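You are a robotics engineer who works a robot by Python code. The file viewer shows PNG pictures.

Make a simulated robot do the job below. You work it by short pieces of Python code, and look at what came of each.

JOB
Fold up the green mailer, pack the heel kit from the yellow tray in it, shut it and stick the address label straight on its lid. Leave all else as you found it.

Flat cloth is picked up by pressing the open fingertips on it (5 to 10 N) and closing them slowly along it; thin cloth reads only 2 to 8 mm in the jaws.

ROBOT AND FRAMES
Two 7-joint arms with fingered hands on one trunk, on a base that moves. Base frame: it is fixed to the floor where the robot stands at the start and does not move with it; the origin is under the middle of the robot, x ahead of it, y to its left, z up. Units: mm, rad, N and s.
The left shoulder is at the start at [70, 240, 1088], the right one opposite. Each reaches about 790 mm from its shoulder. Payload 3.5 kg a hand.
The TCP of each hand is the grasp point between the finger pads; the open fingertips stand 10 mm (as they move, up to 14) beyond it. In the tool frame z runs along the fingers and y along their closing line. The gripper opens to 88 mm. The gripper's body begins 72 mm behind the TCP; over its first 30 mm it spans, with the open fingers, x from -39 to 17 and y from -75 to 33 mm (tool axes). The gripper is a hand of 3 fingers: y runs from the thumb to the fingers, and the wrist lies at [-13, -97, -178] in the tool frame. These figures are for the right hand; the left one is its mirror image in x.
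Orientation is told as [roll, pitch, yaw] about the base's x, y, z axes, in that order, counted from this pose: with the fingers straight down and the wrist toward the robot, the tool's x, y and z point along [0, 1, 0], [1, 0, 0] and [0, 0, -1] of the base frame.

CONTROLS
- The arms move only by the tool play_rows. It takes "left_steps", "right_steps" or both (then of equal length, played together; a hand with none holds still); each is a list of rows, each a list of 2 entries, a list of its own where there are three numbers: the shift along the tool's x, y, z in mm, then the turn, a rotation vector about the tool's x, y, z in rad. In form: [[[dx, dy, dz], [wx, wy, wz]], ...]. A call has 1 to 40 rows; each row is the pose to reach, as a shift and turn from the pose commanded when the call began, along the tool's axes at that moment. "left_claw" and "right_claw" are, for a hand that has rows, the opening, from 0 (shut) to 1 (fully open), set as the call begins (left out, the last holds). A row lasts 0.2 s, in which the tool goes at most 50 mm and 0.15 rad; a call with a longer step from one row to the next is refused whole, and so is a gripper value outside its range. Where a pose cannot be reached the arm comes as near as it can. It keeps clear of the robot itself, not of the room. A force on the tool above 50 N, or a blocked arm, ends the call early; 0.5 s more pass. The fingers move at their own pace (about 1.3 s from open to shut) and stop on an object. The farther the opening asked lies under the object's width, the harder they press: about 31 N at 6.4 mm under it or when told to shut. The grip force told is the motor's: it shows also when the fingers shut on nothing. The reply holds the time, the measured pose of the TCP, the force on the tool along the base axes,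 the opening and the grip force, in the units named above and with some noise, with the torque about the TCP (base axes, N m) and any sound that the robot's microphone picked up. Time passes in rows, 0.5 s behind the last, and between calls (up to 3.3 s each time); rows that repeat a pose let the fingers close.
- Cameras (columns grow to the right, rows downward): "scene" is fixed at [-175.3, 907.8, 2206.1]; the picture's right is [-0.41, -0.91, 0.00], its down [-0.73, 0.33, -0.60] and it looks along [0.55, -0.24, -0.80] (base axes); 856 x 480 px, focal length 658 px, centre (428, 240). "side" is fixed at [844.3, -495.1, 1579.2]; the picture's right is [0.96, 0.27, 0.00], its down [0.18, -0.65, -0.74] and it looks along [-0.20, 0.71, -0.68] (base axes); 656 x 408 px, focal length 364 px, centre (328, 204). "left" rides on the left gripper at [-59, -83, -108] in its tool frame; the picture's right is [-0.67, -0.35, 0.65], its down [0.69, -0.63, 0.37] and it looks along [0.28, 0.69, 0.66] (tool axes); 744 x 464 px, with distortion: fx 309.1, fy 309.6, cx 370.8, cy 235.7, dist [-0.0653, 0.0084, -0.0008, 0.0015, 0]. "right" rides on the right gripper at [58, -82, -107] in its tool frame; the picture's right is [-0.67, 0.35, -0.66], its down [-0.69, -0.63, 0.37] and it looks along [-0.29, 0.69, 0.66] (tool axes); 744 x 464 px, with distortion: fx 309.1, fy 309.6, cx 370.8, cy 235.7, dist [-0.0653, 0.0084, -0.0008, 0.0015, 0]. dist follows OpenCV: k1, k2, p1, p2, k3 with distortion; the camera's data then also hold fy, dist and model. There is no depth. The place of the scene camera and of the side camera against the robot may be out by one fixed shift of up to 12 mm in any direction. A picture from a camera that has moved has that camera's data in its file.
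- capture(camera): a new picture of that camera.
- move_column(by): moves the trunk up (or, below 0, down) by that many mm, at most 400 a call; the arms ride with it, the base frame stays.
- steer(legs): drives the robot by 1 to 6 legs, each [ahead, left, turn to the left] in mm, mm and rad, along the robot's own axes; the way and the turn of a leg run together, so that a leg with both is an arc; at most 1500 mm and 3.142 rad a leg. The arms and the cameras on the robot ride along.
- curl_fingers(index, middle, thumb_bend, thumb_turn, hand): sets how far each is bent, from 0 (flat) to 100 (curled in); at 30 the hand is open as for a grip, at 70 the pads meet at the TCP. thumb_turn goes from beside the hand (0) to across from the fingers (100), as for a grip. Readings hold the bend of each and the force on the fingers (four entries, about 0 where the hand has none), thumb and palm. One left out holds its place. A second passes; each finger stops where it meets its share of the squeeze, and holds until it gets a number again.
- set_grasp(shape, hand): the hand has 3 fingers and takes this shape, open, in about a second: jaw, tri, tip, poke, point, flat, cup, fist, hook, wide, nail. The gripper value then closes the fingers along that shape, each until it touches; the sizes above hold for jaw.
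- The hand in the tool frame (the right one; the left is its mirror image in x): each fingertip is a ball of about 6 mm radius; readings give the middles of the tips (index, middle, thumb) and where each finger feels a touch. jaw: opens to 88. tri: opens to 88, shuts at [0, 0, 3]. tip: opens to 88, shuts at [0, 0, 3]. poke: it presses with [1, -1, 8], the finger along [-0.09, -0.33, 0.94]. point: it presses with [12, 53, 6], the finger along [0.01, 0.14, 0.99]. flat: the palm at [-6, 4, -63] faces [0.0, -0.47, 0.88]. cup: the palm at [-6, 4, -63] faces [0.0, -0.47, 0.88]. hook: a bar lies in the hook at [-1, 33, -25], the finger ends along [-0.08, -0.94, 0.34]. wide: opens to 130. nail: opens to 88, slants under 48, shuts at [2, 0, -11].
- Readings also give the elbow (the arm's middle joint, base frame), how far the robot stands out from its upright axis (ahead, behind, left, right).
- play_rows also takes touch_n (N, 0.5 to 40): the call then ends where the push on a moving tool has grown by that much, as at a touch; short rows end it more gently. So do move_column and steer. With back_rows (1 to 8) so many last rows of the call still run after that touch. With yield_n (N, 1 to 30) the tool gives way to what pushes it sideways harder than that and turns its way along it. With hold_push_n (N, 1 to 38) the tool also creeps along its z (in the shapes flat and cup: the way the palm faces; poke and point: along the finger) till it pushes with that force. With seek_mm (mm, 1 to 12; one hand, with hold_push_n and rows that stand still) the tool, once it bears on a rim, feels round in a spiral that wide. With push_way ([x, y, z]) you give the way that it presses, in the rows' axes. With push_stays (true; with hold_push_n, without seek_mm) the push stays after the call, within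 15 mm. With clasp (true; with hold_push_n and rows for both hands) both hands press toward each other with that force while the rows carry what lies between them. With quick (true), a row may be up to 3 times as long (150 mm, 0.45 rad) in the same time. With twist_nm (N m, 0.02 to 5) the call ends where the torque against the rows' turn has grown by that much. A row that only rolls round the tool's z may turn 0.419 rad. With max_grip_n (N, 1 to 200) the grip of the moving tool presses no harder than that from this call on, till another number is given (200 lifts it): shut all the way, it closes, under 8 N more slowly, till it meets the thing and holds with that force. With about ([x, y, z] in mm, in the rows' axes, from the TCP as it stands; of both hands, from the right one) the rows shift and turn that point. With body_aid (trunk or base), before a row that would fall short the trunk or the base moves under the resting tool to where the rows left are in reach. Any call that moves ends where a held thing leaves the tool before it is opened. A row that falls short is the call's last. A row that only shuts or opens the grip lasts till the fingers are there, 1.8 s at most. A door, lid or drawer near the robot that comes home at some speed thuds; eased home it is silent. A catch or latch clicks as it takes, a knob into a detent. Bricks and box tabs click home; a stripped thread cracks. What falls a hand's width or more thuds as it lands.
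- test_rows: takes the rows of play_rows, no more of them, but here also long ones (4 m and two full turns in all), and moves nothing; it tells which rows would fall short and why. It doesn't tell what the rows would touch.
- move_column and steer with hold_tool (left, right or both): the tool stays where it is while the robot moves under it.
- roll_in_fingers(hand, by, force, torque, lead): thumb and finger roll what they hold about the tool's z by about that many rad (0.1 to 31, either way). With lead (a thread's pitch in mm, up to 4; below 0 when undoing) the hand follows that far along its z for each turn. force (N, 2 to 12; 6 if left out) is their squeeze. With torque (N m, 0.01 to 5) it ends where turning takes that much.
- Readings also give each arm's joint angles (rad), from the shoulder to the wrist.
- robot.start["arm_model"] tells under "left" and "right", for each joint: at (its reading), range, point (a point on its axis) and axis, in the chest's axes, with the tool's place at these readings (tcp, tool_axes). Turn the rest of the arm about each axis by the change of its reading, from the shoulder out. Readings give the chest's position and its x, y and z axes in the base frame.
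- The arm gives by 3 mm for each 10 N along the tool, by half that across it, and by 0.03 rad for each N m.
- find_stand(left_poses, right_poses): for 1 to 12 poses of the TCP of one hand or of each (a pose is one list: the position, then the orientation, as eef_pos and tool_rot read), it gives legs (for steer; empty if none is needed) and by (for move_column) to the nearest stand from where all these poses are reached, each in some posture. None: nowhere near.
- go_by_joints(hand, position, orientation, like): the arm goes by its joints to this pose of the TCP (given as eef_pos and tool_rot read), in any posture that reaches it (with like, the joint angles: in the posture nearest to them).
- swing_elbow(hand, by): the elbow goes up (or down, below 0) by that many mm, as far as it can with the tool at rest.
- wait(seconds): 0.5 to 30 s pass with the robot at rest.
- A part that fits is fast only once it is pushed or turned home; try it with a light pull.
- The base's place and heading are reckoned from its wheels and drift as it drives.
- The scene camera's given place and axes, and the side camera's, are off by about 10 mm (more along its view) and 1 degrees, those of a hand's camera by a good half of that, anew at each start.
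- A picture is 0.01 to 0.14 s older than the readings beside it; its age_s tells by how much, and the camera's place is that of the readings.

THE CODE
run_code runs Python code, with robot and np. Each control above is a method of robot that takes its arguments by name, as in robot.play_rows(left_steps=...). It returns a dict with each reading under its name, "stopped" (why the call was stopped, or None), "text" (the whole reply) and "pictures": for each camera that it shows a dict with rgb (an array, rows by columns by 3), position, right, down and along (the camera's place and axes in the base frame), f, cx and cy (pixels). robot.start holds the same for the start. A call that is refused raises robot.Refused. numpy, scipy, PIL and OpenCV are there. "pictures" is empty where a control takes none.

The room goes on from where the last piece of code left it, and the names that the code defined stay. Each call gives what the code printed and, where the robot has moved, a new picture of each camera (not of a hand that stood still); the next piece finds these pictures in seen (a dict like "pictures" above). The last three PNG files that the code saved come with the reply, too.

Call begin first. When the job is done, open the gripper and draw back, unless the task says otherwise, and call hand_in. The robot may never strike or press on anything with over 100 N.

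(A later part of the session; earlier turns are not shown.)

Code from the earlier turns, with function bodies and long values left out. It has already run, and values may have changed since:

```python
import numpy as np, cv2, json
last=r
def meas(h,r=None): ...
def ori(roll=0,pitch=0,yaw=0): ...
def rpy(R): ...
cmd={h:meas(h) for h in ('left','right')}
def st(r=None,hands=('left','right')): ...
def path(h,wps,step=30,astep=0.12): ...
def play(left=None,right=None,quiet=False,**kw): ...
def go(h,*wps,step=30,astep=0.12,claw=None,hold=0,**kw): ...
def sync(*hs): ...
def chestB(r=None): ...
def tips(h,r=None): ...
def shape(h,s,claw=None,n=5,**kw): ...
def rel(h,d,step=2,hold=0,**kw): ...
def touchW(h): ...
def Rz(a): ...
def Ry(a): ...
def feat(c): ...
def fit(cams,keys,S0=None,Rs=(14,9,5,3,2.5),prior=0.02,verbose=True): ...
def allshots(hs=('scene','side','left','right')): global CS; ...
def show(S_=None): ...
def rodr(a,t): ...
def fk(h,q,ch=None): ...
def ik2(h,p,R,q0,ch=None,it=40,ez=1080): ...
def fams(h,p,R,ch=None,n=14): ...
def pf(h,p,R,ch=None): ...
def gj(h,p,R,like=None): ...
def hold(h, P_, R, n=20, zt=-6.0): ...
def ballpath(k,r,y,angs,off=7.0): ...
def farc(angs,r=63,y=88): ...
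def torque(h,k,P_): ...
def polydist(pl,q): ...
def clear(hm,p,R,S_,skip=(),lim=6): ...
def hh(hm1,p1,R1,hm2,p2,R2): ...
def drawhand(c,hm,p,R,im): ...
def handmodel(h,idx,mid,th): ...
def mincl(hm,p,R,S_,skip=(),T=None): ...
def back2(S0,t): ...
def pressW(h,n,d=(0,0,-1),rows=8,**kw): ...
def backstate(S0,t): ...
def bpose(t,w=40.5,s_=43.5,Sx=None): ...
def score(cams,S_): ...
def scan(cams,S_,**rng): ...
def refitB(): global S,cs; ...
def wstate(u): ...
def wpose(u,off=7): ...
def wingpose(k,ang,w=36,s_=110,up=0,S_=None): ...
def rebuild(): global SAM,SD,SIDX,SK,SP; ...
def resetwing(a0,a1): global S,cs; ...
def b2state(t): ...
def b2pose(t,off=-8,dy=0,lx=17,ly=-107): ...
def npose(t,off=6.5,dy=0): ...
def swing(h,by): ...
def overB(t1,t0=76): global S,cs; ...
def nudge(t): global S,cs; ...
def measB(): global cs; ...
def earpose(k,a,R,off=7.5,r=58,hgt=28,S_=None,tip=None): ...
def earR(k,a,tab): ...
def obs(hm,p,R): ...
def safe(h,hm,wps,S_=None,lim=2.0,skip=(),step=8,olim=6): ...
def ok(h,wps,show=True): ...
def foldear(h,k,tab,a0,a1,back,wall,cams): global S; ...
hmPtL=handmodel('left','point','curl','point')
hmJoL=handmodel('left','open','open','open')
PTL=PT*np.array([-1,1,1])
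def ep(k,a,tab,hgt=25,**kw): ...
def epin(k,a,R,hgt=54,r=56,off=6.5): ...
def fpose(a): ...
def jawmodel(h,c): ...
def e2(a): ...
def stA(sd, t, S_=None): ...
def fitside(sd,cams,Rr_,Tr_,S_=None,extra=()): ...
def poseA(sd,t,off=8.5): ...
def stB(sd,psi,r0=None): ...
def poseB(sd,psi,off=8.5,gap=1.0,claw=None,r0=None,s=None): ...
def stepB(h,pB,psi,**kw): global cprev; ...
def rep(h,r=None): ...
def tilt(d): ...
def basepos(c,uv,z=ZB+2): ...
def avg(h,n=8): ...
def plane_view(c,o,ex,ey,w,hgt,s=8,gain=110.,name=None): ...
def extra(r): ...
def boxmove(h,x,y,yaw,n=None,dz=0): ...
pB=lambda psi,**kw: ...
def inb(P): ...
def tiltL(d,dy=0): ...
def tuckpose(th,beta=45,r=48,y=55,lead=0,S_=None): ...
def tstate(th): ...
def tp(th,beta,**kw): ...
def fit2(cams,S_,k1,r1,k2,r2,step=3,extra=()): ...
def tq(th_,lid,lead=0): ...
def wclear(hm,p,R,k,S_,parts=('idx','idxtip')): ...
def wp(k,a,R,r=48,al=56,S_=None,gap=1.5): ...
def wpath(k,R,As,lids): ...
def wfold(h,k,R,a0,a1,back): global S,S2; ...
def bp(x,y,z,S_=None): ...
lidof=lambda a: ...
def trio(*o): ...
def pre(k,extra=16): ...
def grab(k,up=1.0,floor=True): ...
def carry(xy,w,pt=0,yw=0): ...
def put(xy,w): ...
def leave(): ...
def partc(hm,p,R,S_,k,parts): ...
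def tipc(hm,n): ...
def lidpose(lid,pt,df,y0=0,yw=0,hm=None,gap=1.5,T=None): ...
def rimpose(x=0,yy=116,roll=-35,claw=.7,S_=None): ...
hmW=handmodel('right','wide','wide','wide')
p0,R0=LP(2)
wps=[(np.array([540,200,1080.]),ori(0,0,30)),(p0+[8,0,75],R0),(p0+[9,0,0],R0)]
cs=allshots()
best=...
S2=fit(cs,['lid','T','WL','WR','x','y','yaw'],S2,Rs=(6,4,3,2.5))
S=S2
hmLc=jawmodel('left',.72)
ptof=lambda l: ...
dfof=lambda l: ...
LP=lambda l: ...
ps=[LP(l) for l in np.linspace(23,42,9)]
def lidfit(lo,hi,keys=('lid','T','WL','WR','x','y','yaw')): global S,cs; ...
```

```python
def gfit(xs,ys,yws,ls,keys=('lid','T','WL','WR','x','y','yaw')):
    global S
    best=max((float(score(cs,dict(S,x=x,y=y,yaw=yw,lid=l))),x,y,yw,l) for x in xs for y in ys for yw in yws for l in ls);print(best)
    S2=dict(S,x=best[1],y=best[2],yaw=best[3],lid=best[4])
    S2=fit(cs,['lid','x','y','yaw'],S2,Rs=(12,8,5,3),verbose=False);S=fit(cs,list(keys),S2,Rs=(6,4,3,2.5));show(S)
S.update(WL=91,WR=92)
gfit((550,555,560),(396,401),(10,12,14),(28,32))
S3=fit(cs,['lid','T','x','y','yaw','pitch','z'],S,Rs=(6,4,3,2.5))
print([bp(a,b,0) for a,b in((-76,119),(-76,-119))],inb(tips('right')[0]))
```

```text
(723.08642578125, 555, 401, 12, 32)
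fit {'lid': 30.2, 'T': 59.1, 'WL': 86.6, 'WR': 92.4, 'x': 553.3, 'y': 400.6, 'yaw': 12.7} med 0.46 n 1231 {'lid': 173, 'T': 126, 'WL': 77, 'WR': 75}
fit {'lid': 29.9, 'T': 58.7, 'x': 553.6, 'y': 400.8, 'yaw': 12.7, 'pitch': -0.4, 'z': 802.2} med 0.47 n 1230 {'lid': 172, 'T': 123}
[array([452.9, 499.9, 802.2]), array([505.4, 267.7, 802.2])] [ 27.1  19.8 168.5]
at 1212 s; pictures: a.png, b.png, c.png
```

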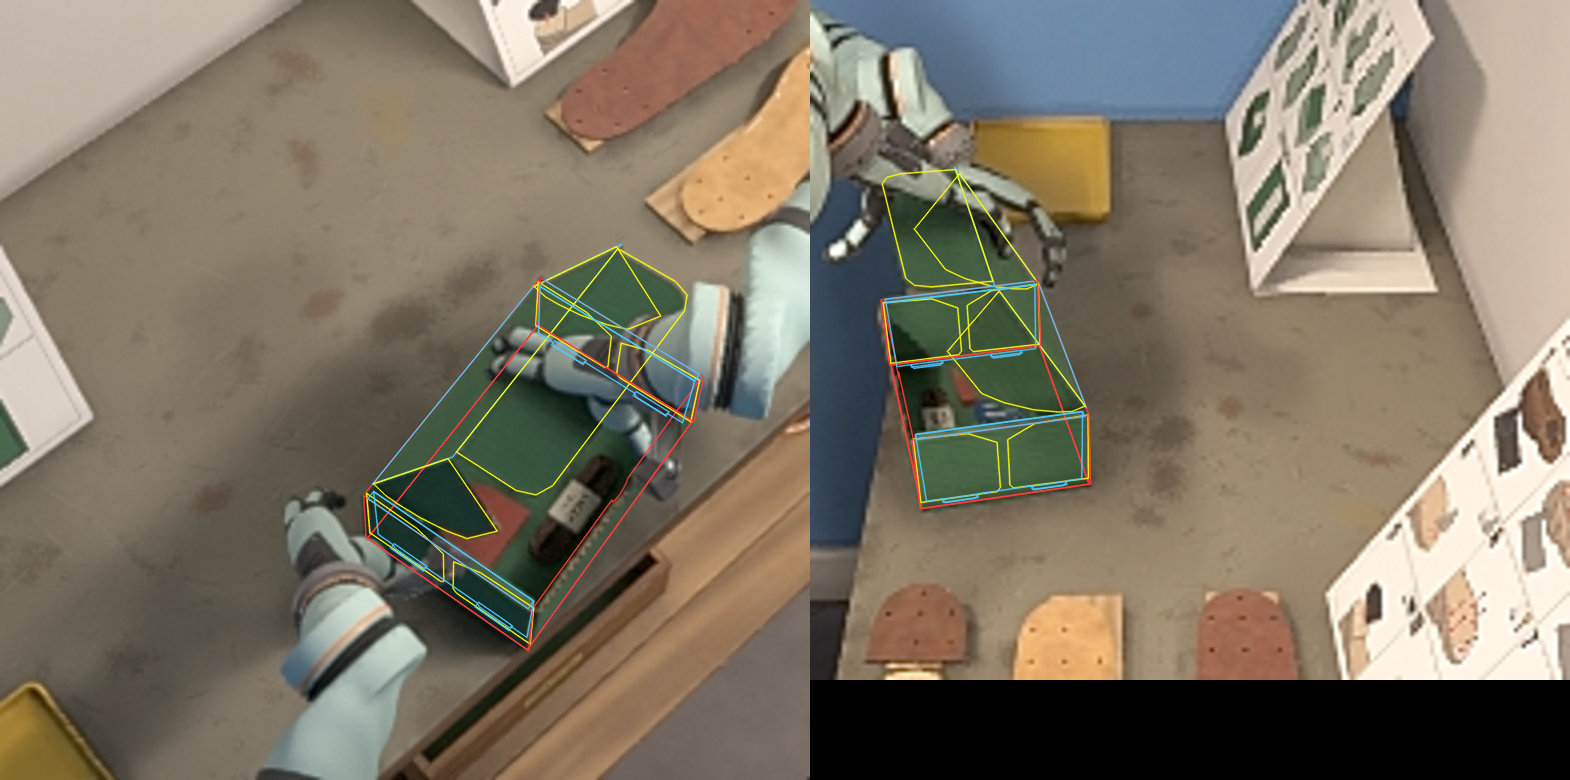

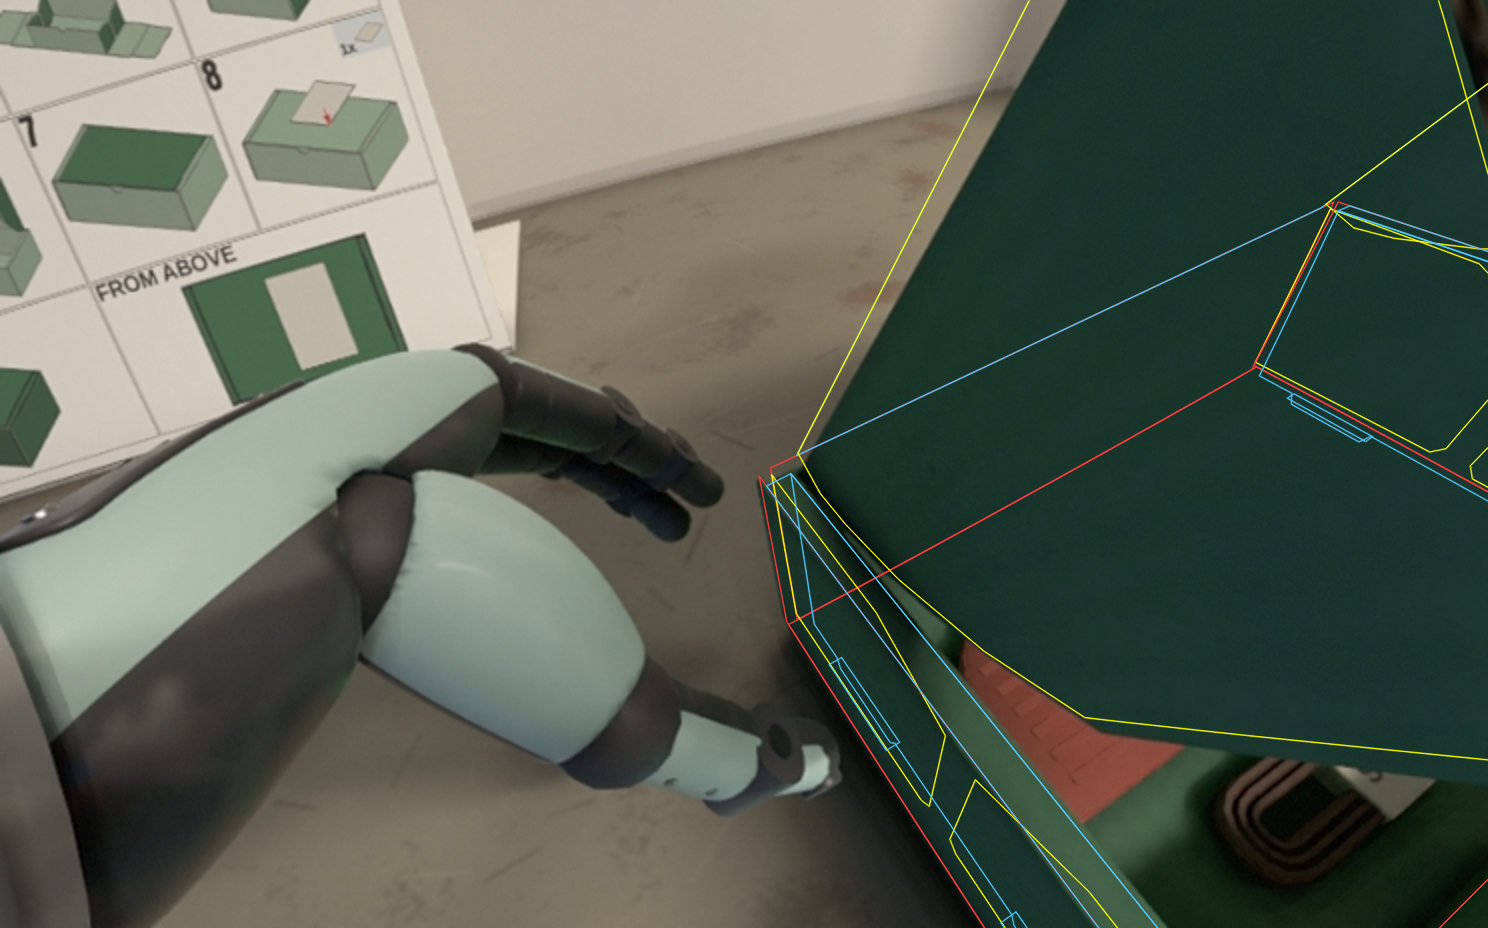

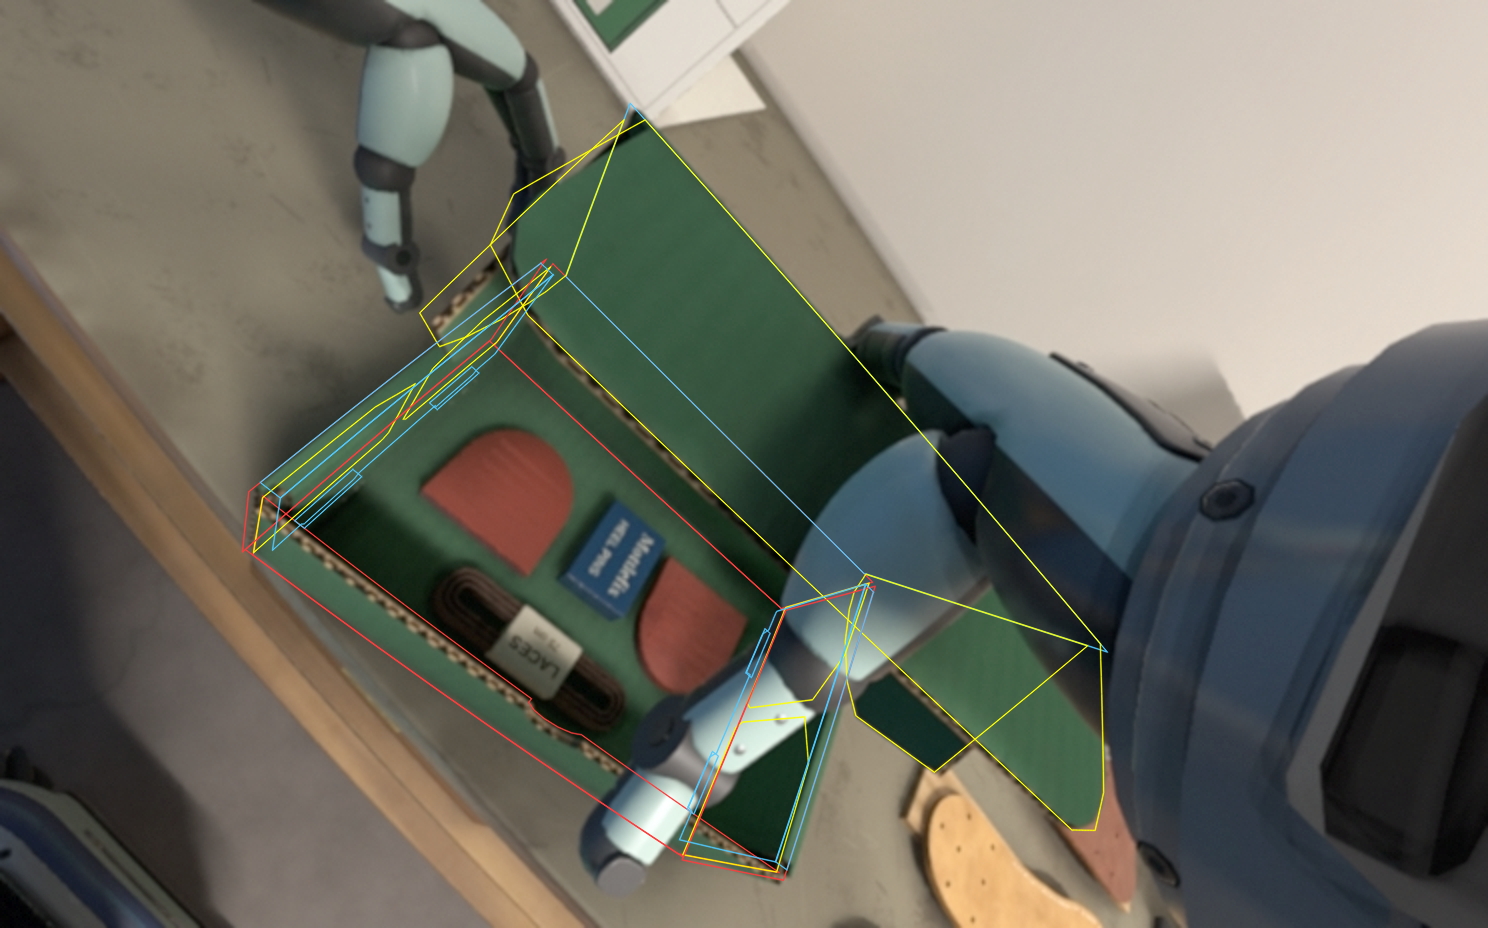

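```python
S['WL']=90.
ptof=lambda l:np.interp(l,[20,30,45,60,80],[6,3,2,0,0]);dfof=lambda l:np.interp(l,[30,50,80],[36,34,34])
LP=lambda l:lidpose(l,ptof(l),dfof(l),hm=hmW,yw=0,y0=14,gap=1.0)
print(LP(31)[0],meas('right')[0])
RP=[LP(l) for l in(31,45,60,75)]
q0=np.array(last['left_joint angles']);res=[]
for ro in(0,-20,20):
  for pt in(-25,-40,-55):
    for yw in(-20,-40,-60):
        R=ori(ro,pt,yw);p=bp(-85,60,42)-R@PTL
        c=min(mincl(hmPtL,p,R,dict(S,lid=l),skip=('idxtip',)) for l in(30,60,75));h=min(hh(hmW,*rp,hmPtL,p,R)[0] for rp in RP)
        q,e,mg,el=ik2('left',p,R,q0,None,it=50);res.append((round(float(c),1),h,round(float(e)),round(float(mg),2),ro,pt,yw,np.round(q,1).tolist()))
for r_ in sorted(res,key=lambda t:-min(t[0]*3,t[1],t[3]*100))[:8]: print(r_)
```

```text
[506.8 406.7 967.4] [506.8 405.8 962.4]
(4.7, 82.7, 0, 0.4, 0, -55, -40, [-0.1, 0.5, -0.5, 2.1, -0.8, 0.1, 1.0])
(4.4, 83.2, 0, 0.29, -20, -55, -20, [0.9, 1.0, -1.8, 2.1, -1.0, -1.4, 2.7])
(1.5, 83.2, 0, 0.43, 20, -55, -60, [-0.1, 0.6, -0.5, 2.1, -0.4, 0.1, 0.5])
(1.4, 74.5, 0, 0.4, 20, -55, -20, [0.8, 0.6, -1.8, 2.1, -0.3, -2.3, 2.4])
(1.1, 83.5, 0, 0.34, 20, -55, -40, [1.0, 0.8, -1.9, 2.2, -0.6, -1.9, 2.4])
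(0.6, 83.3, 0, 0.33, 0, -55, -20, [0.9, 0.8, -1.9, 2.2, -0.5, -1.9, 2.5])
(-0.8, 80.6, 0, 0.19, -20, -40, -20, [0.9, 1.1, -1.7, 2.3, -0.6, -1.2, 2.5])
(-4.0, 79.2, 0, 0.34, -20, -40, -40, [0.3, 1.0, -0.8, 2.2, -0.3, -0.1, 1.4])
at 1212 s; pictures: none, as the robot has not moved
```

```python
res=[]
for ro in(0,-20,-40):
  for pt in(-50,-62,-74):
    for yw in(-15,-30,-45):
        R=ori(ro,pt,yw);p=bp(-85,60,48)-R@PTL
        c=min(mincl(hmPtL,p,R,dict(S,lid=l),skip=('idxtip','idx')) for l in(30,60,75));h=min(hh(hmW,*rp,hmPtL,p,R)[0] for rp in RP)
        q,e,mg,el=ik2('left',p,R,q0,None,it=50);res.append((round(float(c),1),h,round(float(e)),round(float(mg),2),ro,pt,yw,np.round(q,1).tolist(),np.round(el).tolist(),np.round(p+R@[13,-97,-178]).tolist()))
for r_ in sorted(res,key=lambda t:-min(t[0]*3,t[1],t[3]*100))[:8]: print(r_)
print(q0,chestB())
```

```text
(20.7, 81.0, 0, 0.43, 0, -62, -15, [0.8, 0.7, -1.8, 2.1, -0.6, -2.1, 2.6], [312.0, 777.0, 918.0], [243.0, 523.0, 802.0])
(11.4, 80.8, 0, 0.4, 0, -62, -30, [0.9, 0.9, -1.9, 2.1, -0.8, -1.7, 2.6], [315.0, 814.0, 956.0], [272.0, 576.0, 802.0])
(18.8, 81.1, 0, 0.31, 0, -74, -15, [0.8, 0.6, -1.8, 1.9, -0.8, -2.1, 2.7], [298.0, 765.0, 898.0], [258.0, 519.0, 755.0])
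(13.2, 78.9, 0, 0.28, -20, -50, -15, [0.9, 0.9, -1.8, 2.2, -0.7, -1.5, 2.6], [309.0, 830.0, 969.0], [268.0, 578.0, 838.0])
(11.2, 78.7, 0, 0.25, 0, -50, -15, [0.9, 0.7, -1.8, 2.3, -0.3, -2.1, 2.5], [330.0, 781.0, 940.0], [238.0, 525.0, 850.0])
(12.6, 78.3, 0, 0.24, 0, -50, -30, [1.0, 0.9, -1.9, 2.3, -0.6, -1.6, 2.4], [324.0, 827.0, 983.0], [267.0, 578.0, 850.0])
(10.8, 81.0, 0, 0.24, -20, -62, -15, [0.8, 0.9, -1.8, 2.0, -0.9, -1.6, 2.8], [305.0, 816.0, 948.0], [275.0, 576.0, 793.0])
(9.2, 81.1, 0, 0.21, 0, -74, -30, [0.9, 0.8, -1.8, 1.9, -1.0, -1.8, 2.8], [311.0, 794.0, 931.0], [285.0, 568.0, 755.0])
[ 0.8  1.1 -0.7  2.1  1.  -1.1  1.8] (array([  83.5,  392.6, 1116.6]), array([[ 1. , -0. ,  0.2],
       [ 0. ,  1. ,  0. ],
       [-0.2, -0. ,  1. ]]))
at 1212 s; pictures: none, as the robot has not moved
```

```python
sync('right')
ptof=lambda l:np.interp(l,[-4,30],[10,3]);dfof=lambda l:np.interp(l,[-4,15,30],[14,24,38])
LP=lambda l:lidpose(l,ptof(l),dfof(l),hm=hmW,yw=0,y0=14,gap=1.0)
ps=[LP(l) for l in np.linspace(28,-3,12)]
print(clear(hmW,*ps[-1],dict(S,lid=4),lim=10))
play(right=path('right',ps,step=7)+[ps[-1]]*2)
p,R=cmd['right'];go('right',(p+[2,0,80],R),step=12,hold=1,quiet=True);rep('right')
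cs=allshots();gfit((553,558,563),(401,),(10,12.5),(0,4,8,12));st()
```

```text
{'th/T': 9.2, 'thm/T': 3.2}
t=1215.2 stopped=None robotB [ 57.5 393.2  -0.1] out [602.0, 263.0, 550.0, 331.0] trunk [-193.0, 261.0]
  right p [ 572.2  420.8 1006. ] rpy [-0.3  9.7 12.3] F [-0.9 -0.4  1.9] open 130.0 gf 0.1 ff [0.0, 0.2, 0.1, 0.0, 1.3, 0.0] elb [ 443.6  115.1 1171.8]
  >> right joints allow a turn about the tool's z of: [1.396, -2.094]
  F [ 0.2 -0.5 -0.6] open 130.0 gf 0.1 ff [0.0, 0.1, 0.0, 0.0, 0.1, 0.0] tips [ 70.8  70.2 -71.3] None {}
(679.136962890625, 553, 401, 12.5, 12)
fit {'lid': 8.7, 'T': 57.3, 'WL': 84.9, 'WR': 94.7, 'x': 544.8, 'y': 399.5, 'yaw': 14.8} med 0.37 n 1226 {'lid': 136, 'T': 169, 'WL': 104, 'WR': 62}
t=1216.9 stopped=None robotB [ 57.5 393.2  -0.1] out [603.0, 263.0, 550.0, 326.0] trunk [-193.0, 261.0]
  left p [574.8 546.4 868.9] rpy [-34.7   1.5   7.3] F [0.1 0.2 0.1] open 64.4 gf 0.1 ff [0.1, 0.0, 0.0, 0.0, 0.1, 0.1] elb [ 286.7  866.7 1001.5]
  right p [ 574.3  422.1 1087.9] rpy [-0.2  9.7 12.5] F [ 0.2 -0.5 -0.6] open 130.0 gf 0.1 ff [0.0, 0.1, 0.0, 0.0, 0.1, 0.0] elb [ 427.7  125.  1218.2]
  >> right joints allow a turn about the tool's z of: [1.222, -1.92]
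at 1217 s; pictures: scene, right, side, a.png, b.png, c.png
```

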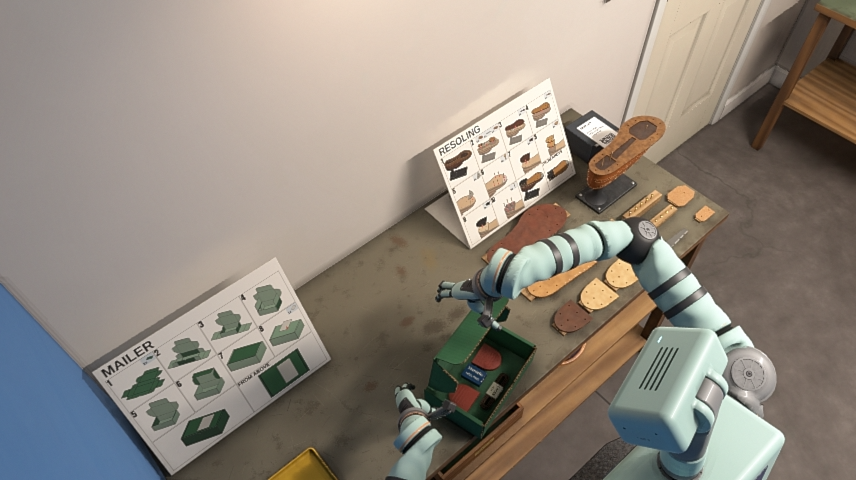

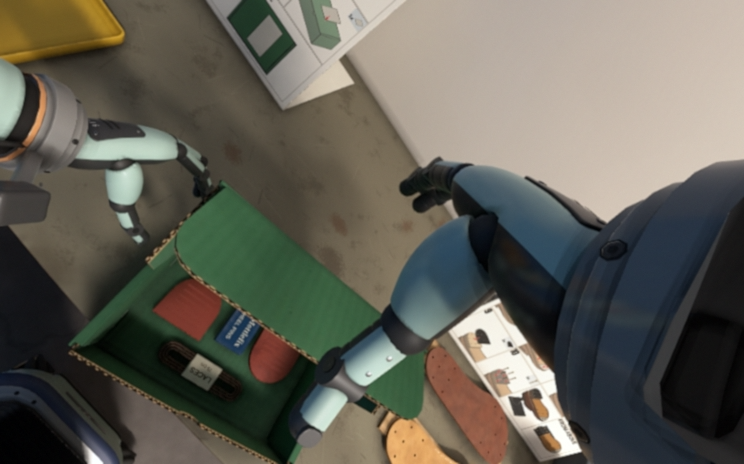

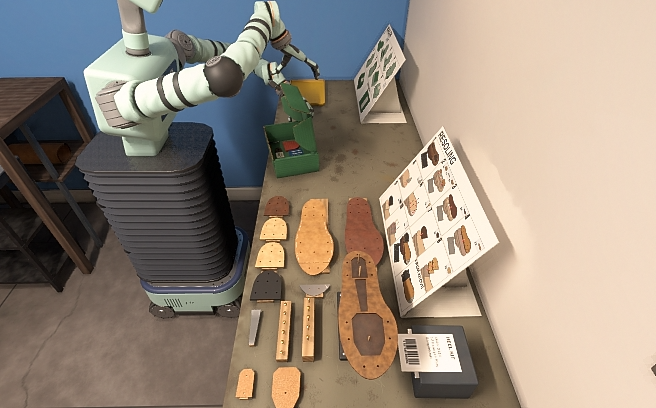

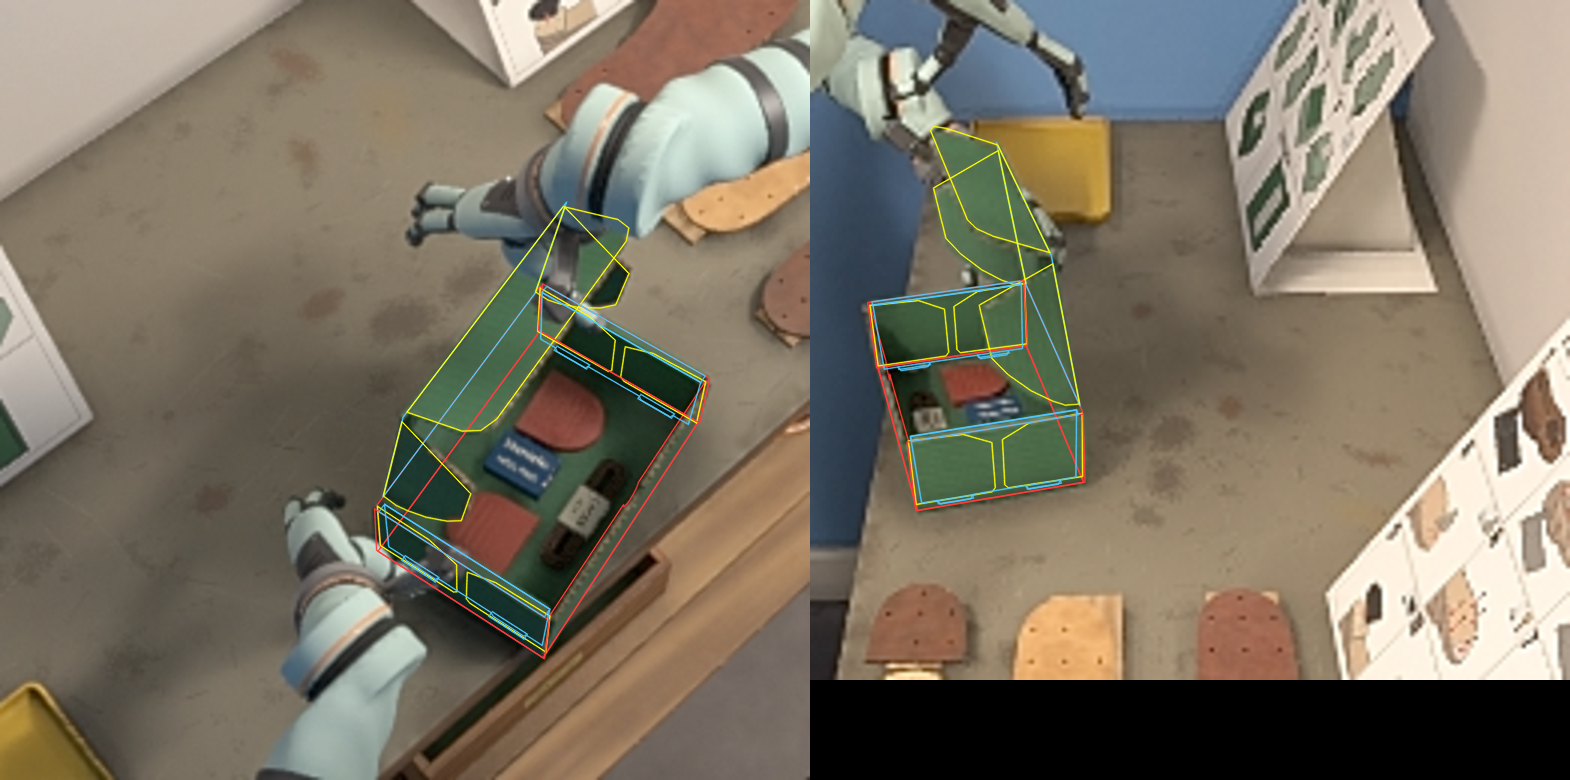

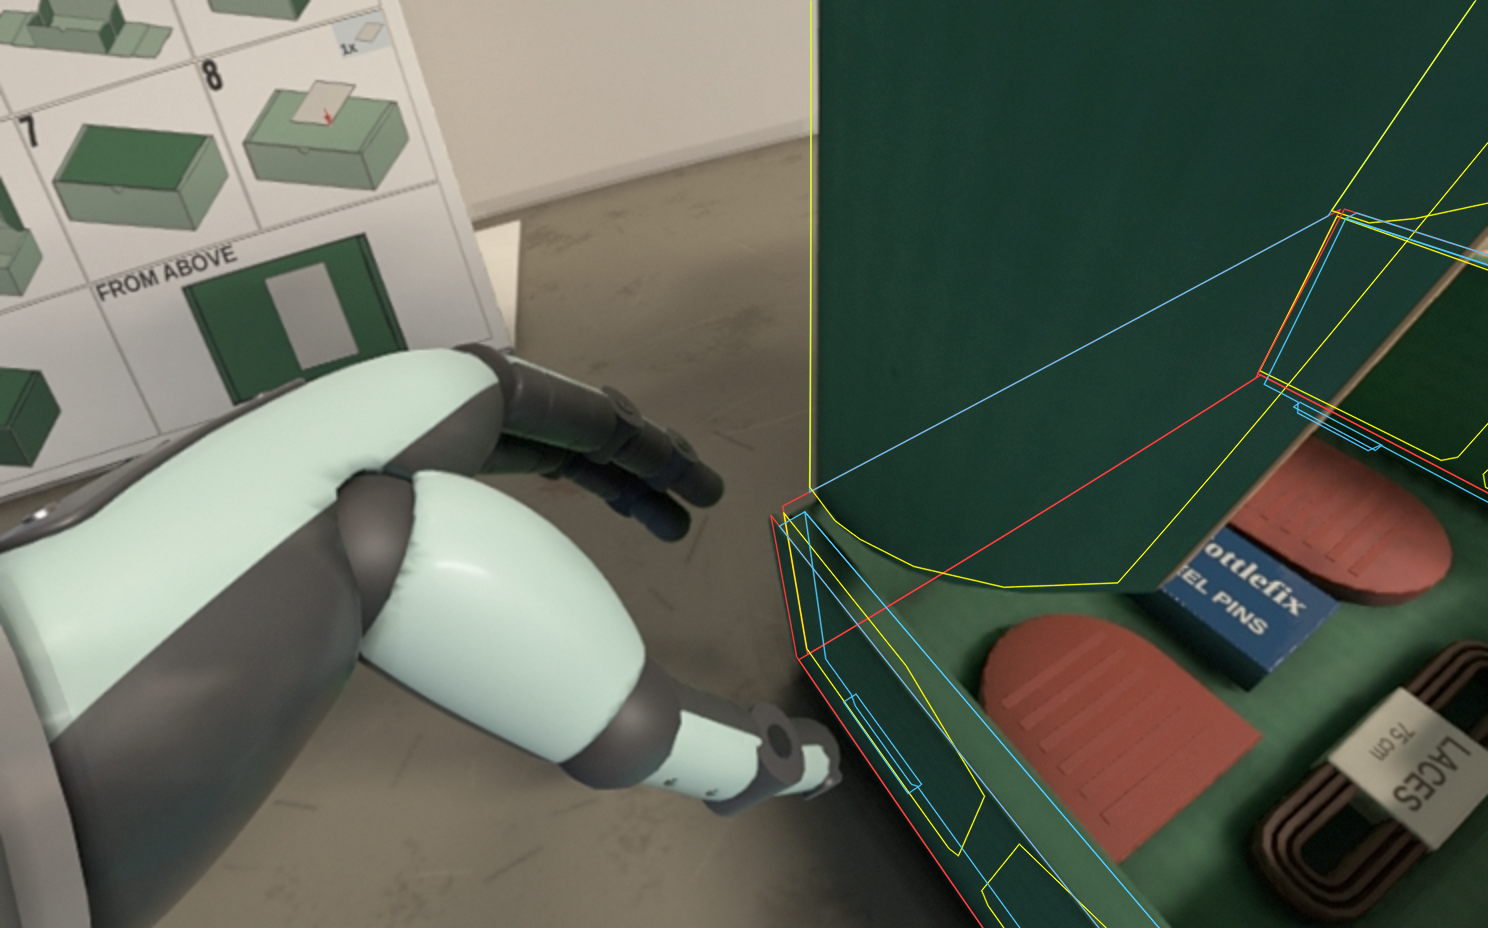

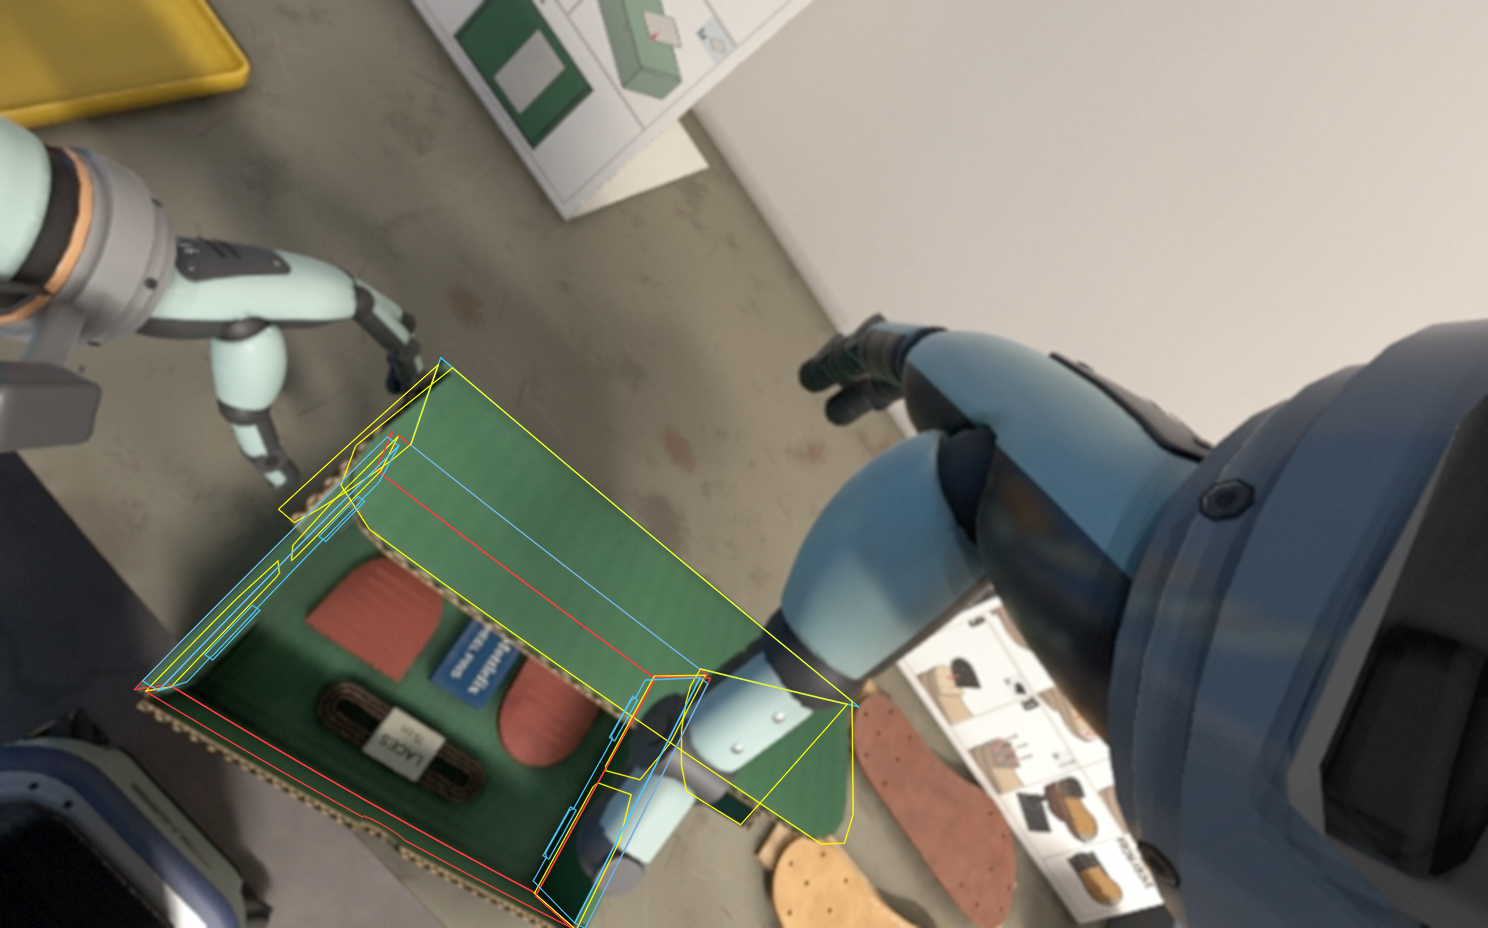

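```python
S['WL']=90.;S['WR']=92.
sync();go('right',(np.array([560,330,1110.]),ori(0,0,15)),quiet=True)
def pushpose(S_,wall='F',y=35,z=38,lean=10,gap=1.5):
    sg=-1 if wall=='F' else 1
    hm=hmJoL;a=tipc(hm,'midtip' if wall=='F' else 'idxtip');b=tipc(hm,'thtip')
    R0=Ry(sg*lean)@ori(0,0,-90);w=R0@(a-b);R1=Rz(-np.degrees(np.arctan2(w[0],-w[1])))@R0;R=Rz(S_['yaw'])@R1
    for off in np.arange(110,78,-.25):
        p=bp(sg*off,y,z,S_)-R@((a+b)/2)
        if wclear(hm,p,R,wall,S_,('idx','idxtip','mid','midtip','th','thtip','thm'))<=gap: break
    return p,R
S['F']=88.
p,R=pushpose(S);print(inb(p),rpy(R),clear(hmJoL,p,R,S,lim=8));pf('left',p,R)
SG=dict(S,x=578,y=405,yaw=7)
for lean in(0,6):
    pb,Rb=pushpose(SG,'B',y=25,z=52,lean=lean);print(pb,rpy(Rb),[clear(hmJoL,pb,Rb,dict(SG,lid=l),lim=8) for l in(8,25,40)]);pf('left',pb,Rb)
bx=Rz(S['yaw'])@np.array([1,0,0.])
pl,Rl=cmd['left']
wps=[(pl+[-10,25,60],Rl),(np.array([470,600,950.]),ori(0,0,-30)),(bp(-112,120,120),R),(p-18*bx+[0,0,60],R),(p-12*bx,R)]
safe('left',hmJoL,wps,lim=6)
```

```text
[-89.3  35.1  39. ] [ 10.    0.  -80.3] {'th/F': 2.7, 'thtip/F': 1.3, 'mid/F': 1.5, 'midtip/F': 1.3}
left [449.5 410.6 841.2] [ 10.    0.  -80.3]
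     [1.83, 0.89, -1.89, 2.22, -2.57, 0.61, -2.54] 0.29 [ 420.1  745.2 1172.9]
     [1.4, 0.92, -1.42, 2.22, 1.18, -0.95, 0.59] 0.29 [ 401.   784.4 1075.1]
     [2.37, 0.48, -2.51, 2.2, 2.48, 0.49, -0.83] 0.05 [ 402.   598.9 1289. ]
     [1.18, 0.86, -1.17, 2.22, -2.51, 1.16, 3.0] 0.01 [ 383.1  788.5 1019.3]
[662.1 440.3 856.1] [  0.    0.  -80.4] [{'idx/B': 1.9, 'th/B': 1.4, 'thtip/B': 2.0, 'idxtip/B': 2.4, 'thm/lid': -0.0, 'wrist/lid': -1.3, 'thtip/lid': 3.6, 'flange/lid': 1.4, 'cam/lid': -6.7, 'palm/lid': 4.6, 'idx/lid': 2.1, 'th/lid': 1.5, 'idxtip/lid': 6.4, 'wrist/T': 0.6, 'wrist/WL': 0.0, 'cam/WL': -11.5}, {'idx/B': 1.9, 'th/B': 1.4, 'thtip/B': 2.0, 'idxtip/B': 2.4, 'thtip/lid': 3.7, 'cam/lid': -5.2, 'idx/lid': 2.1, 'th/lid': 1.6, 'idxtip/lid': 6.5, 'cam/WL': -11.5}, {'idx/B': 1.9, 'th/B': 1.4, 'thtip/B': 2.0, 'idxtip/B': 2.4, 'thtip/lid': 3.9, 'cam/lid': 0.7, 'idx/lid': 2.2, 'th/lid': 1.7, 'idxtip/lid': 6.7, 'cam/WL': 1.1}]
left [662.1 440.3 856.1] [  0.    0.  -80.4]
     [1.74, 0.69, -1.77, 1.13, -0.9, 0.86, 1.89] 0.79 [ 441.   695.7 1135.6]
     [1.42, 0.65, -1.13, 1.13, 2.14, -1.2, -0.46] 0.72 [ 430.2  711.2 1055.8]
     [2.05, 0.49, -2.47, 1.12, -2.57, -0.79, -1.42] 0.1 [ 440.4  626.9 1198.6]
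[661.  440.2 855.8] [ -6.    0.  -80.4] [{'idx/B': 2.1, 'th/B': 1.9, 'thtip/B': 1.4, 'idxtip/B': 1.4, 'thm/lid': 4.3, 'thtip/lid': 4.0, 'cam/lid': -7.4, 'idx/lid': 2.9, 'th/lid': 2.4, 'idxtip/lid': 6.3, 'cam/WL': -11.0}, {'idx/B': 2.1, 'th/B': 1.9, 'thtip/B': 1.4, 'idxtip/B': 1.4, 'thtip/lid': 4.2, 'cam/lid': -10.1, 'idx/lid': 3.0, 'th/lid': 2.4, 'idxtip/lid': 6.4, 'cam/WL': -10.7}, {'idx/B': 2.1, 'th/B': 1.9, 'thtip/B': 1.4, 'idxtip/B': 1.4, 'idx/lid': 3.1, 'th/lid': 2.6, 'thtip/lid': 4.4, 'idxtip/lid': 6.6}]
left [661.  440.2 855.8] [ -6.    0.  -80.4]
     [1.69, 0.64, -1.69, 1.0, -0.95, 1.05, 1.83] 0.88 [ 443.4  686.1 1118. ]
     [1.41, 0.58, -1.05, 1.0, 2.22, -1.36, -0.45] 0.64 [ 432.8  693.9 1047.3]
     [1.99, 0.47, -2.43, 0.99, -2.59, -0.96, -1.25] 0.14 [ 444.5  626.5 1179.2]
min clearance 13.2 (174.1, 'tray', 'flange')
at 1218 s; pictures: scene, right, side
```

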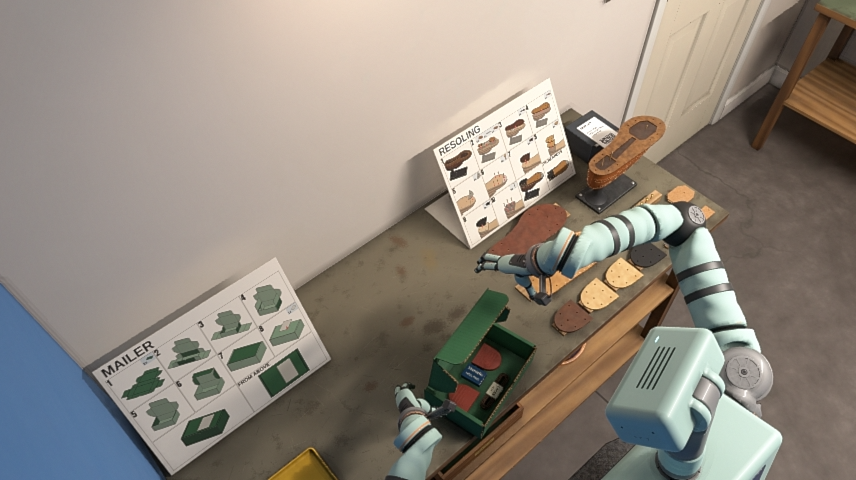

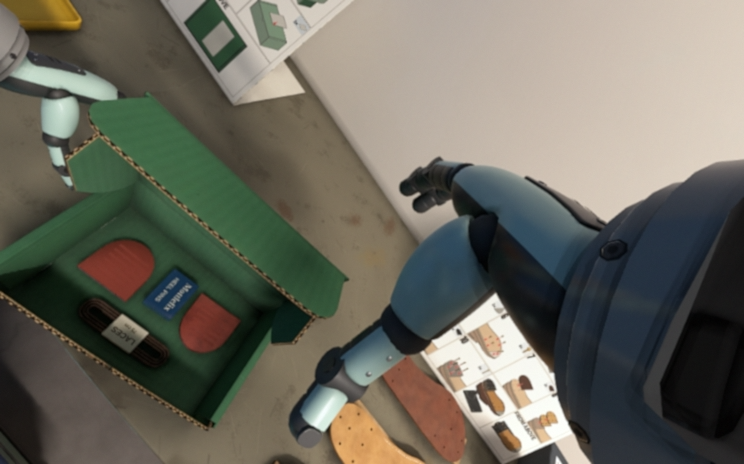

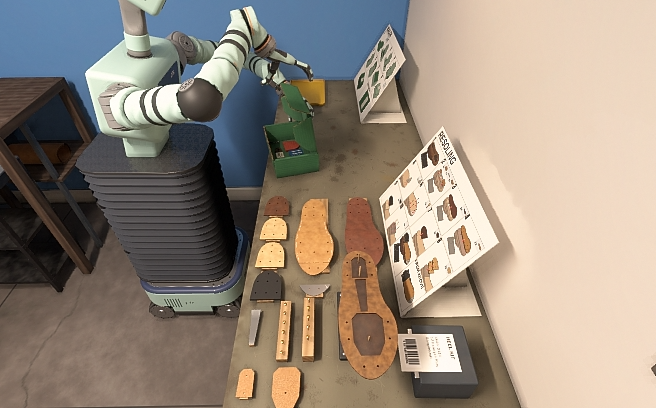

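```python
go('left',wps[0],claw=1.0,quiet=True);go('left',*wps[1:],step=22,hold=2);print(last['left_joint angles'],[inb(t) for t in tips('left')])
sync('left')
S0=dict(S);SG=dict(S,x=582,y=404,yaw=6)
ps=[pushpose(dict(S0,**{k:S0[k]+(SG[k]-S0[k])*t for k in('x','y','yaw')})) for t in np.linspace(0,1,12)]
print(ok('left',ps))
play(left=path('left',ps,step=4)+[ps[-1]]*2,touch_n=6)
p,R=cmd['left'];rel('left',[-15,0,0],step=5,hold=1,quiet=True)
S=SG;cs=allshots();gfit((578,582),(400,404,408),(5,8),(8,),keys=('lid','x','y','yaw'))
S=scan(cs,S,WL=(82,98),WR=(82,98),T=(52,64));S=fit(cs,['lid','T','WL','WR','x','y','yaw'],S,Rs=(3,2.5));show(S)
```

```text
t=1225.0 stopped=None robotB [ 57.6 393.2  -0.1] out [586.0, 263.0, 448.0, 435.0] trunk [-193.0, 261.0]
  left p [437.8 406.1 841. ] rpy [  9.9  -0.2 -80.4] F [ 1.  -0.9  0.5] open 82.0 gf 0.1 ff [0.1, 0.1, 0.0, 0.0, 0.0, 0.0] elb [341.9 772.  945.7]
  >> left joints allow a turn about the tool's z of: [4.712, -1.745]
[0.899, 0.7, -0.901, 2.238, 1.304, -1.473, 0.424] [array([-111. ,  -14. ,   36.1]), array([-96.9, -16.9,  36.5]), array([-96.5,  84.1,  38. ])]
True
t=1230.5 stopped=None robotB [ 57.5 393.2  -0.1] out [585.0, 263.0, 462.0, 435.0] trunk [-193.0, 261.0]
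  left p [488.2 430.9 840.3] rpy [ 10.1  -0.1 -89.2] F [-0.7  0.3  0.8] open 82.5 gf 0.0 ff [0.1, 0.0, 0.0, 0.0, 0.5, 0.0] elb [350.3 780.7 960.2]
  >> left joints allow a turn about the tool's z of: [4.189, -2.094]
(884.4981079101562, 578, 408, 5, 8)
fit {'lid': 9.3, 'x': 580.9, 'y': 405.9, 'yaw': 6.2} med 0.5 n 1339 {'lid': 167}
scan {'WL': 94.0, 'WR': 92.5, 'T': 56.5}
fit {'lid': 9.2, 'T': 57.0, 'WL': 93.8, 'WR': 93.8, 'x': 580.7, 'y': 405.8, 'yaw': 6.1} med 0.48 n 1441 {'lid': 218, 'T': 205, 'WL': 106, 'WR': 92}
at 1234 s; pictures: scene, left, side, a.png, b.png, c.png
```

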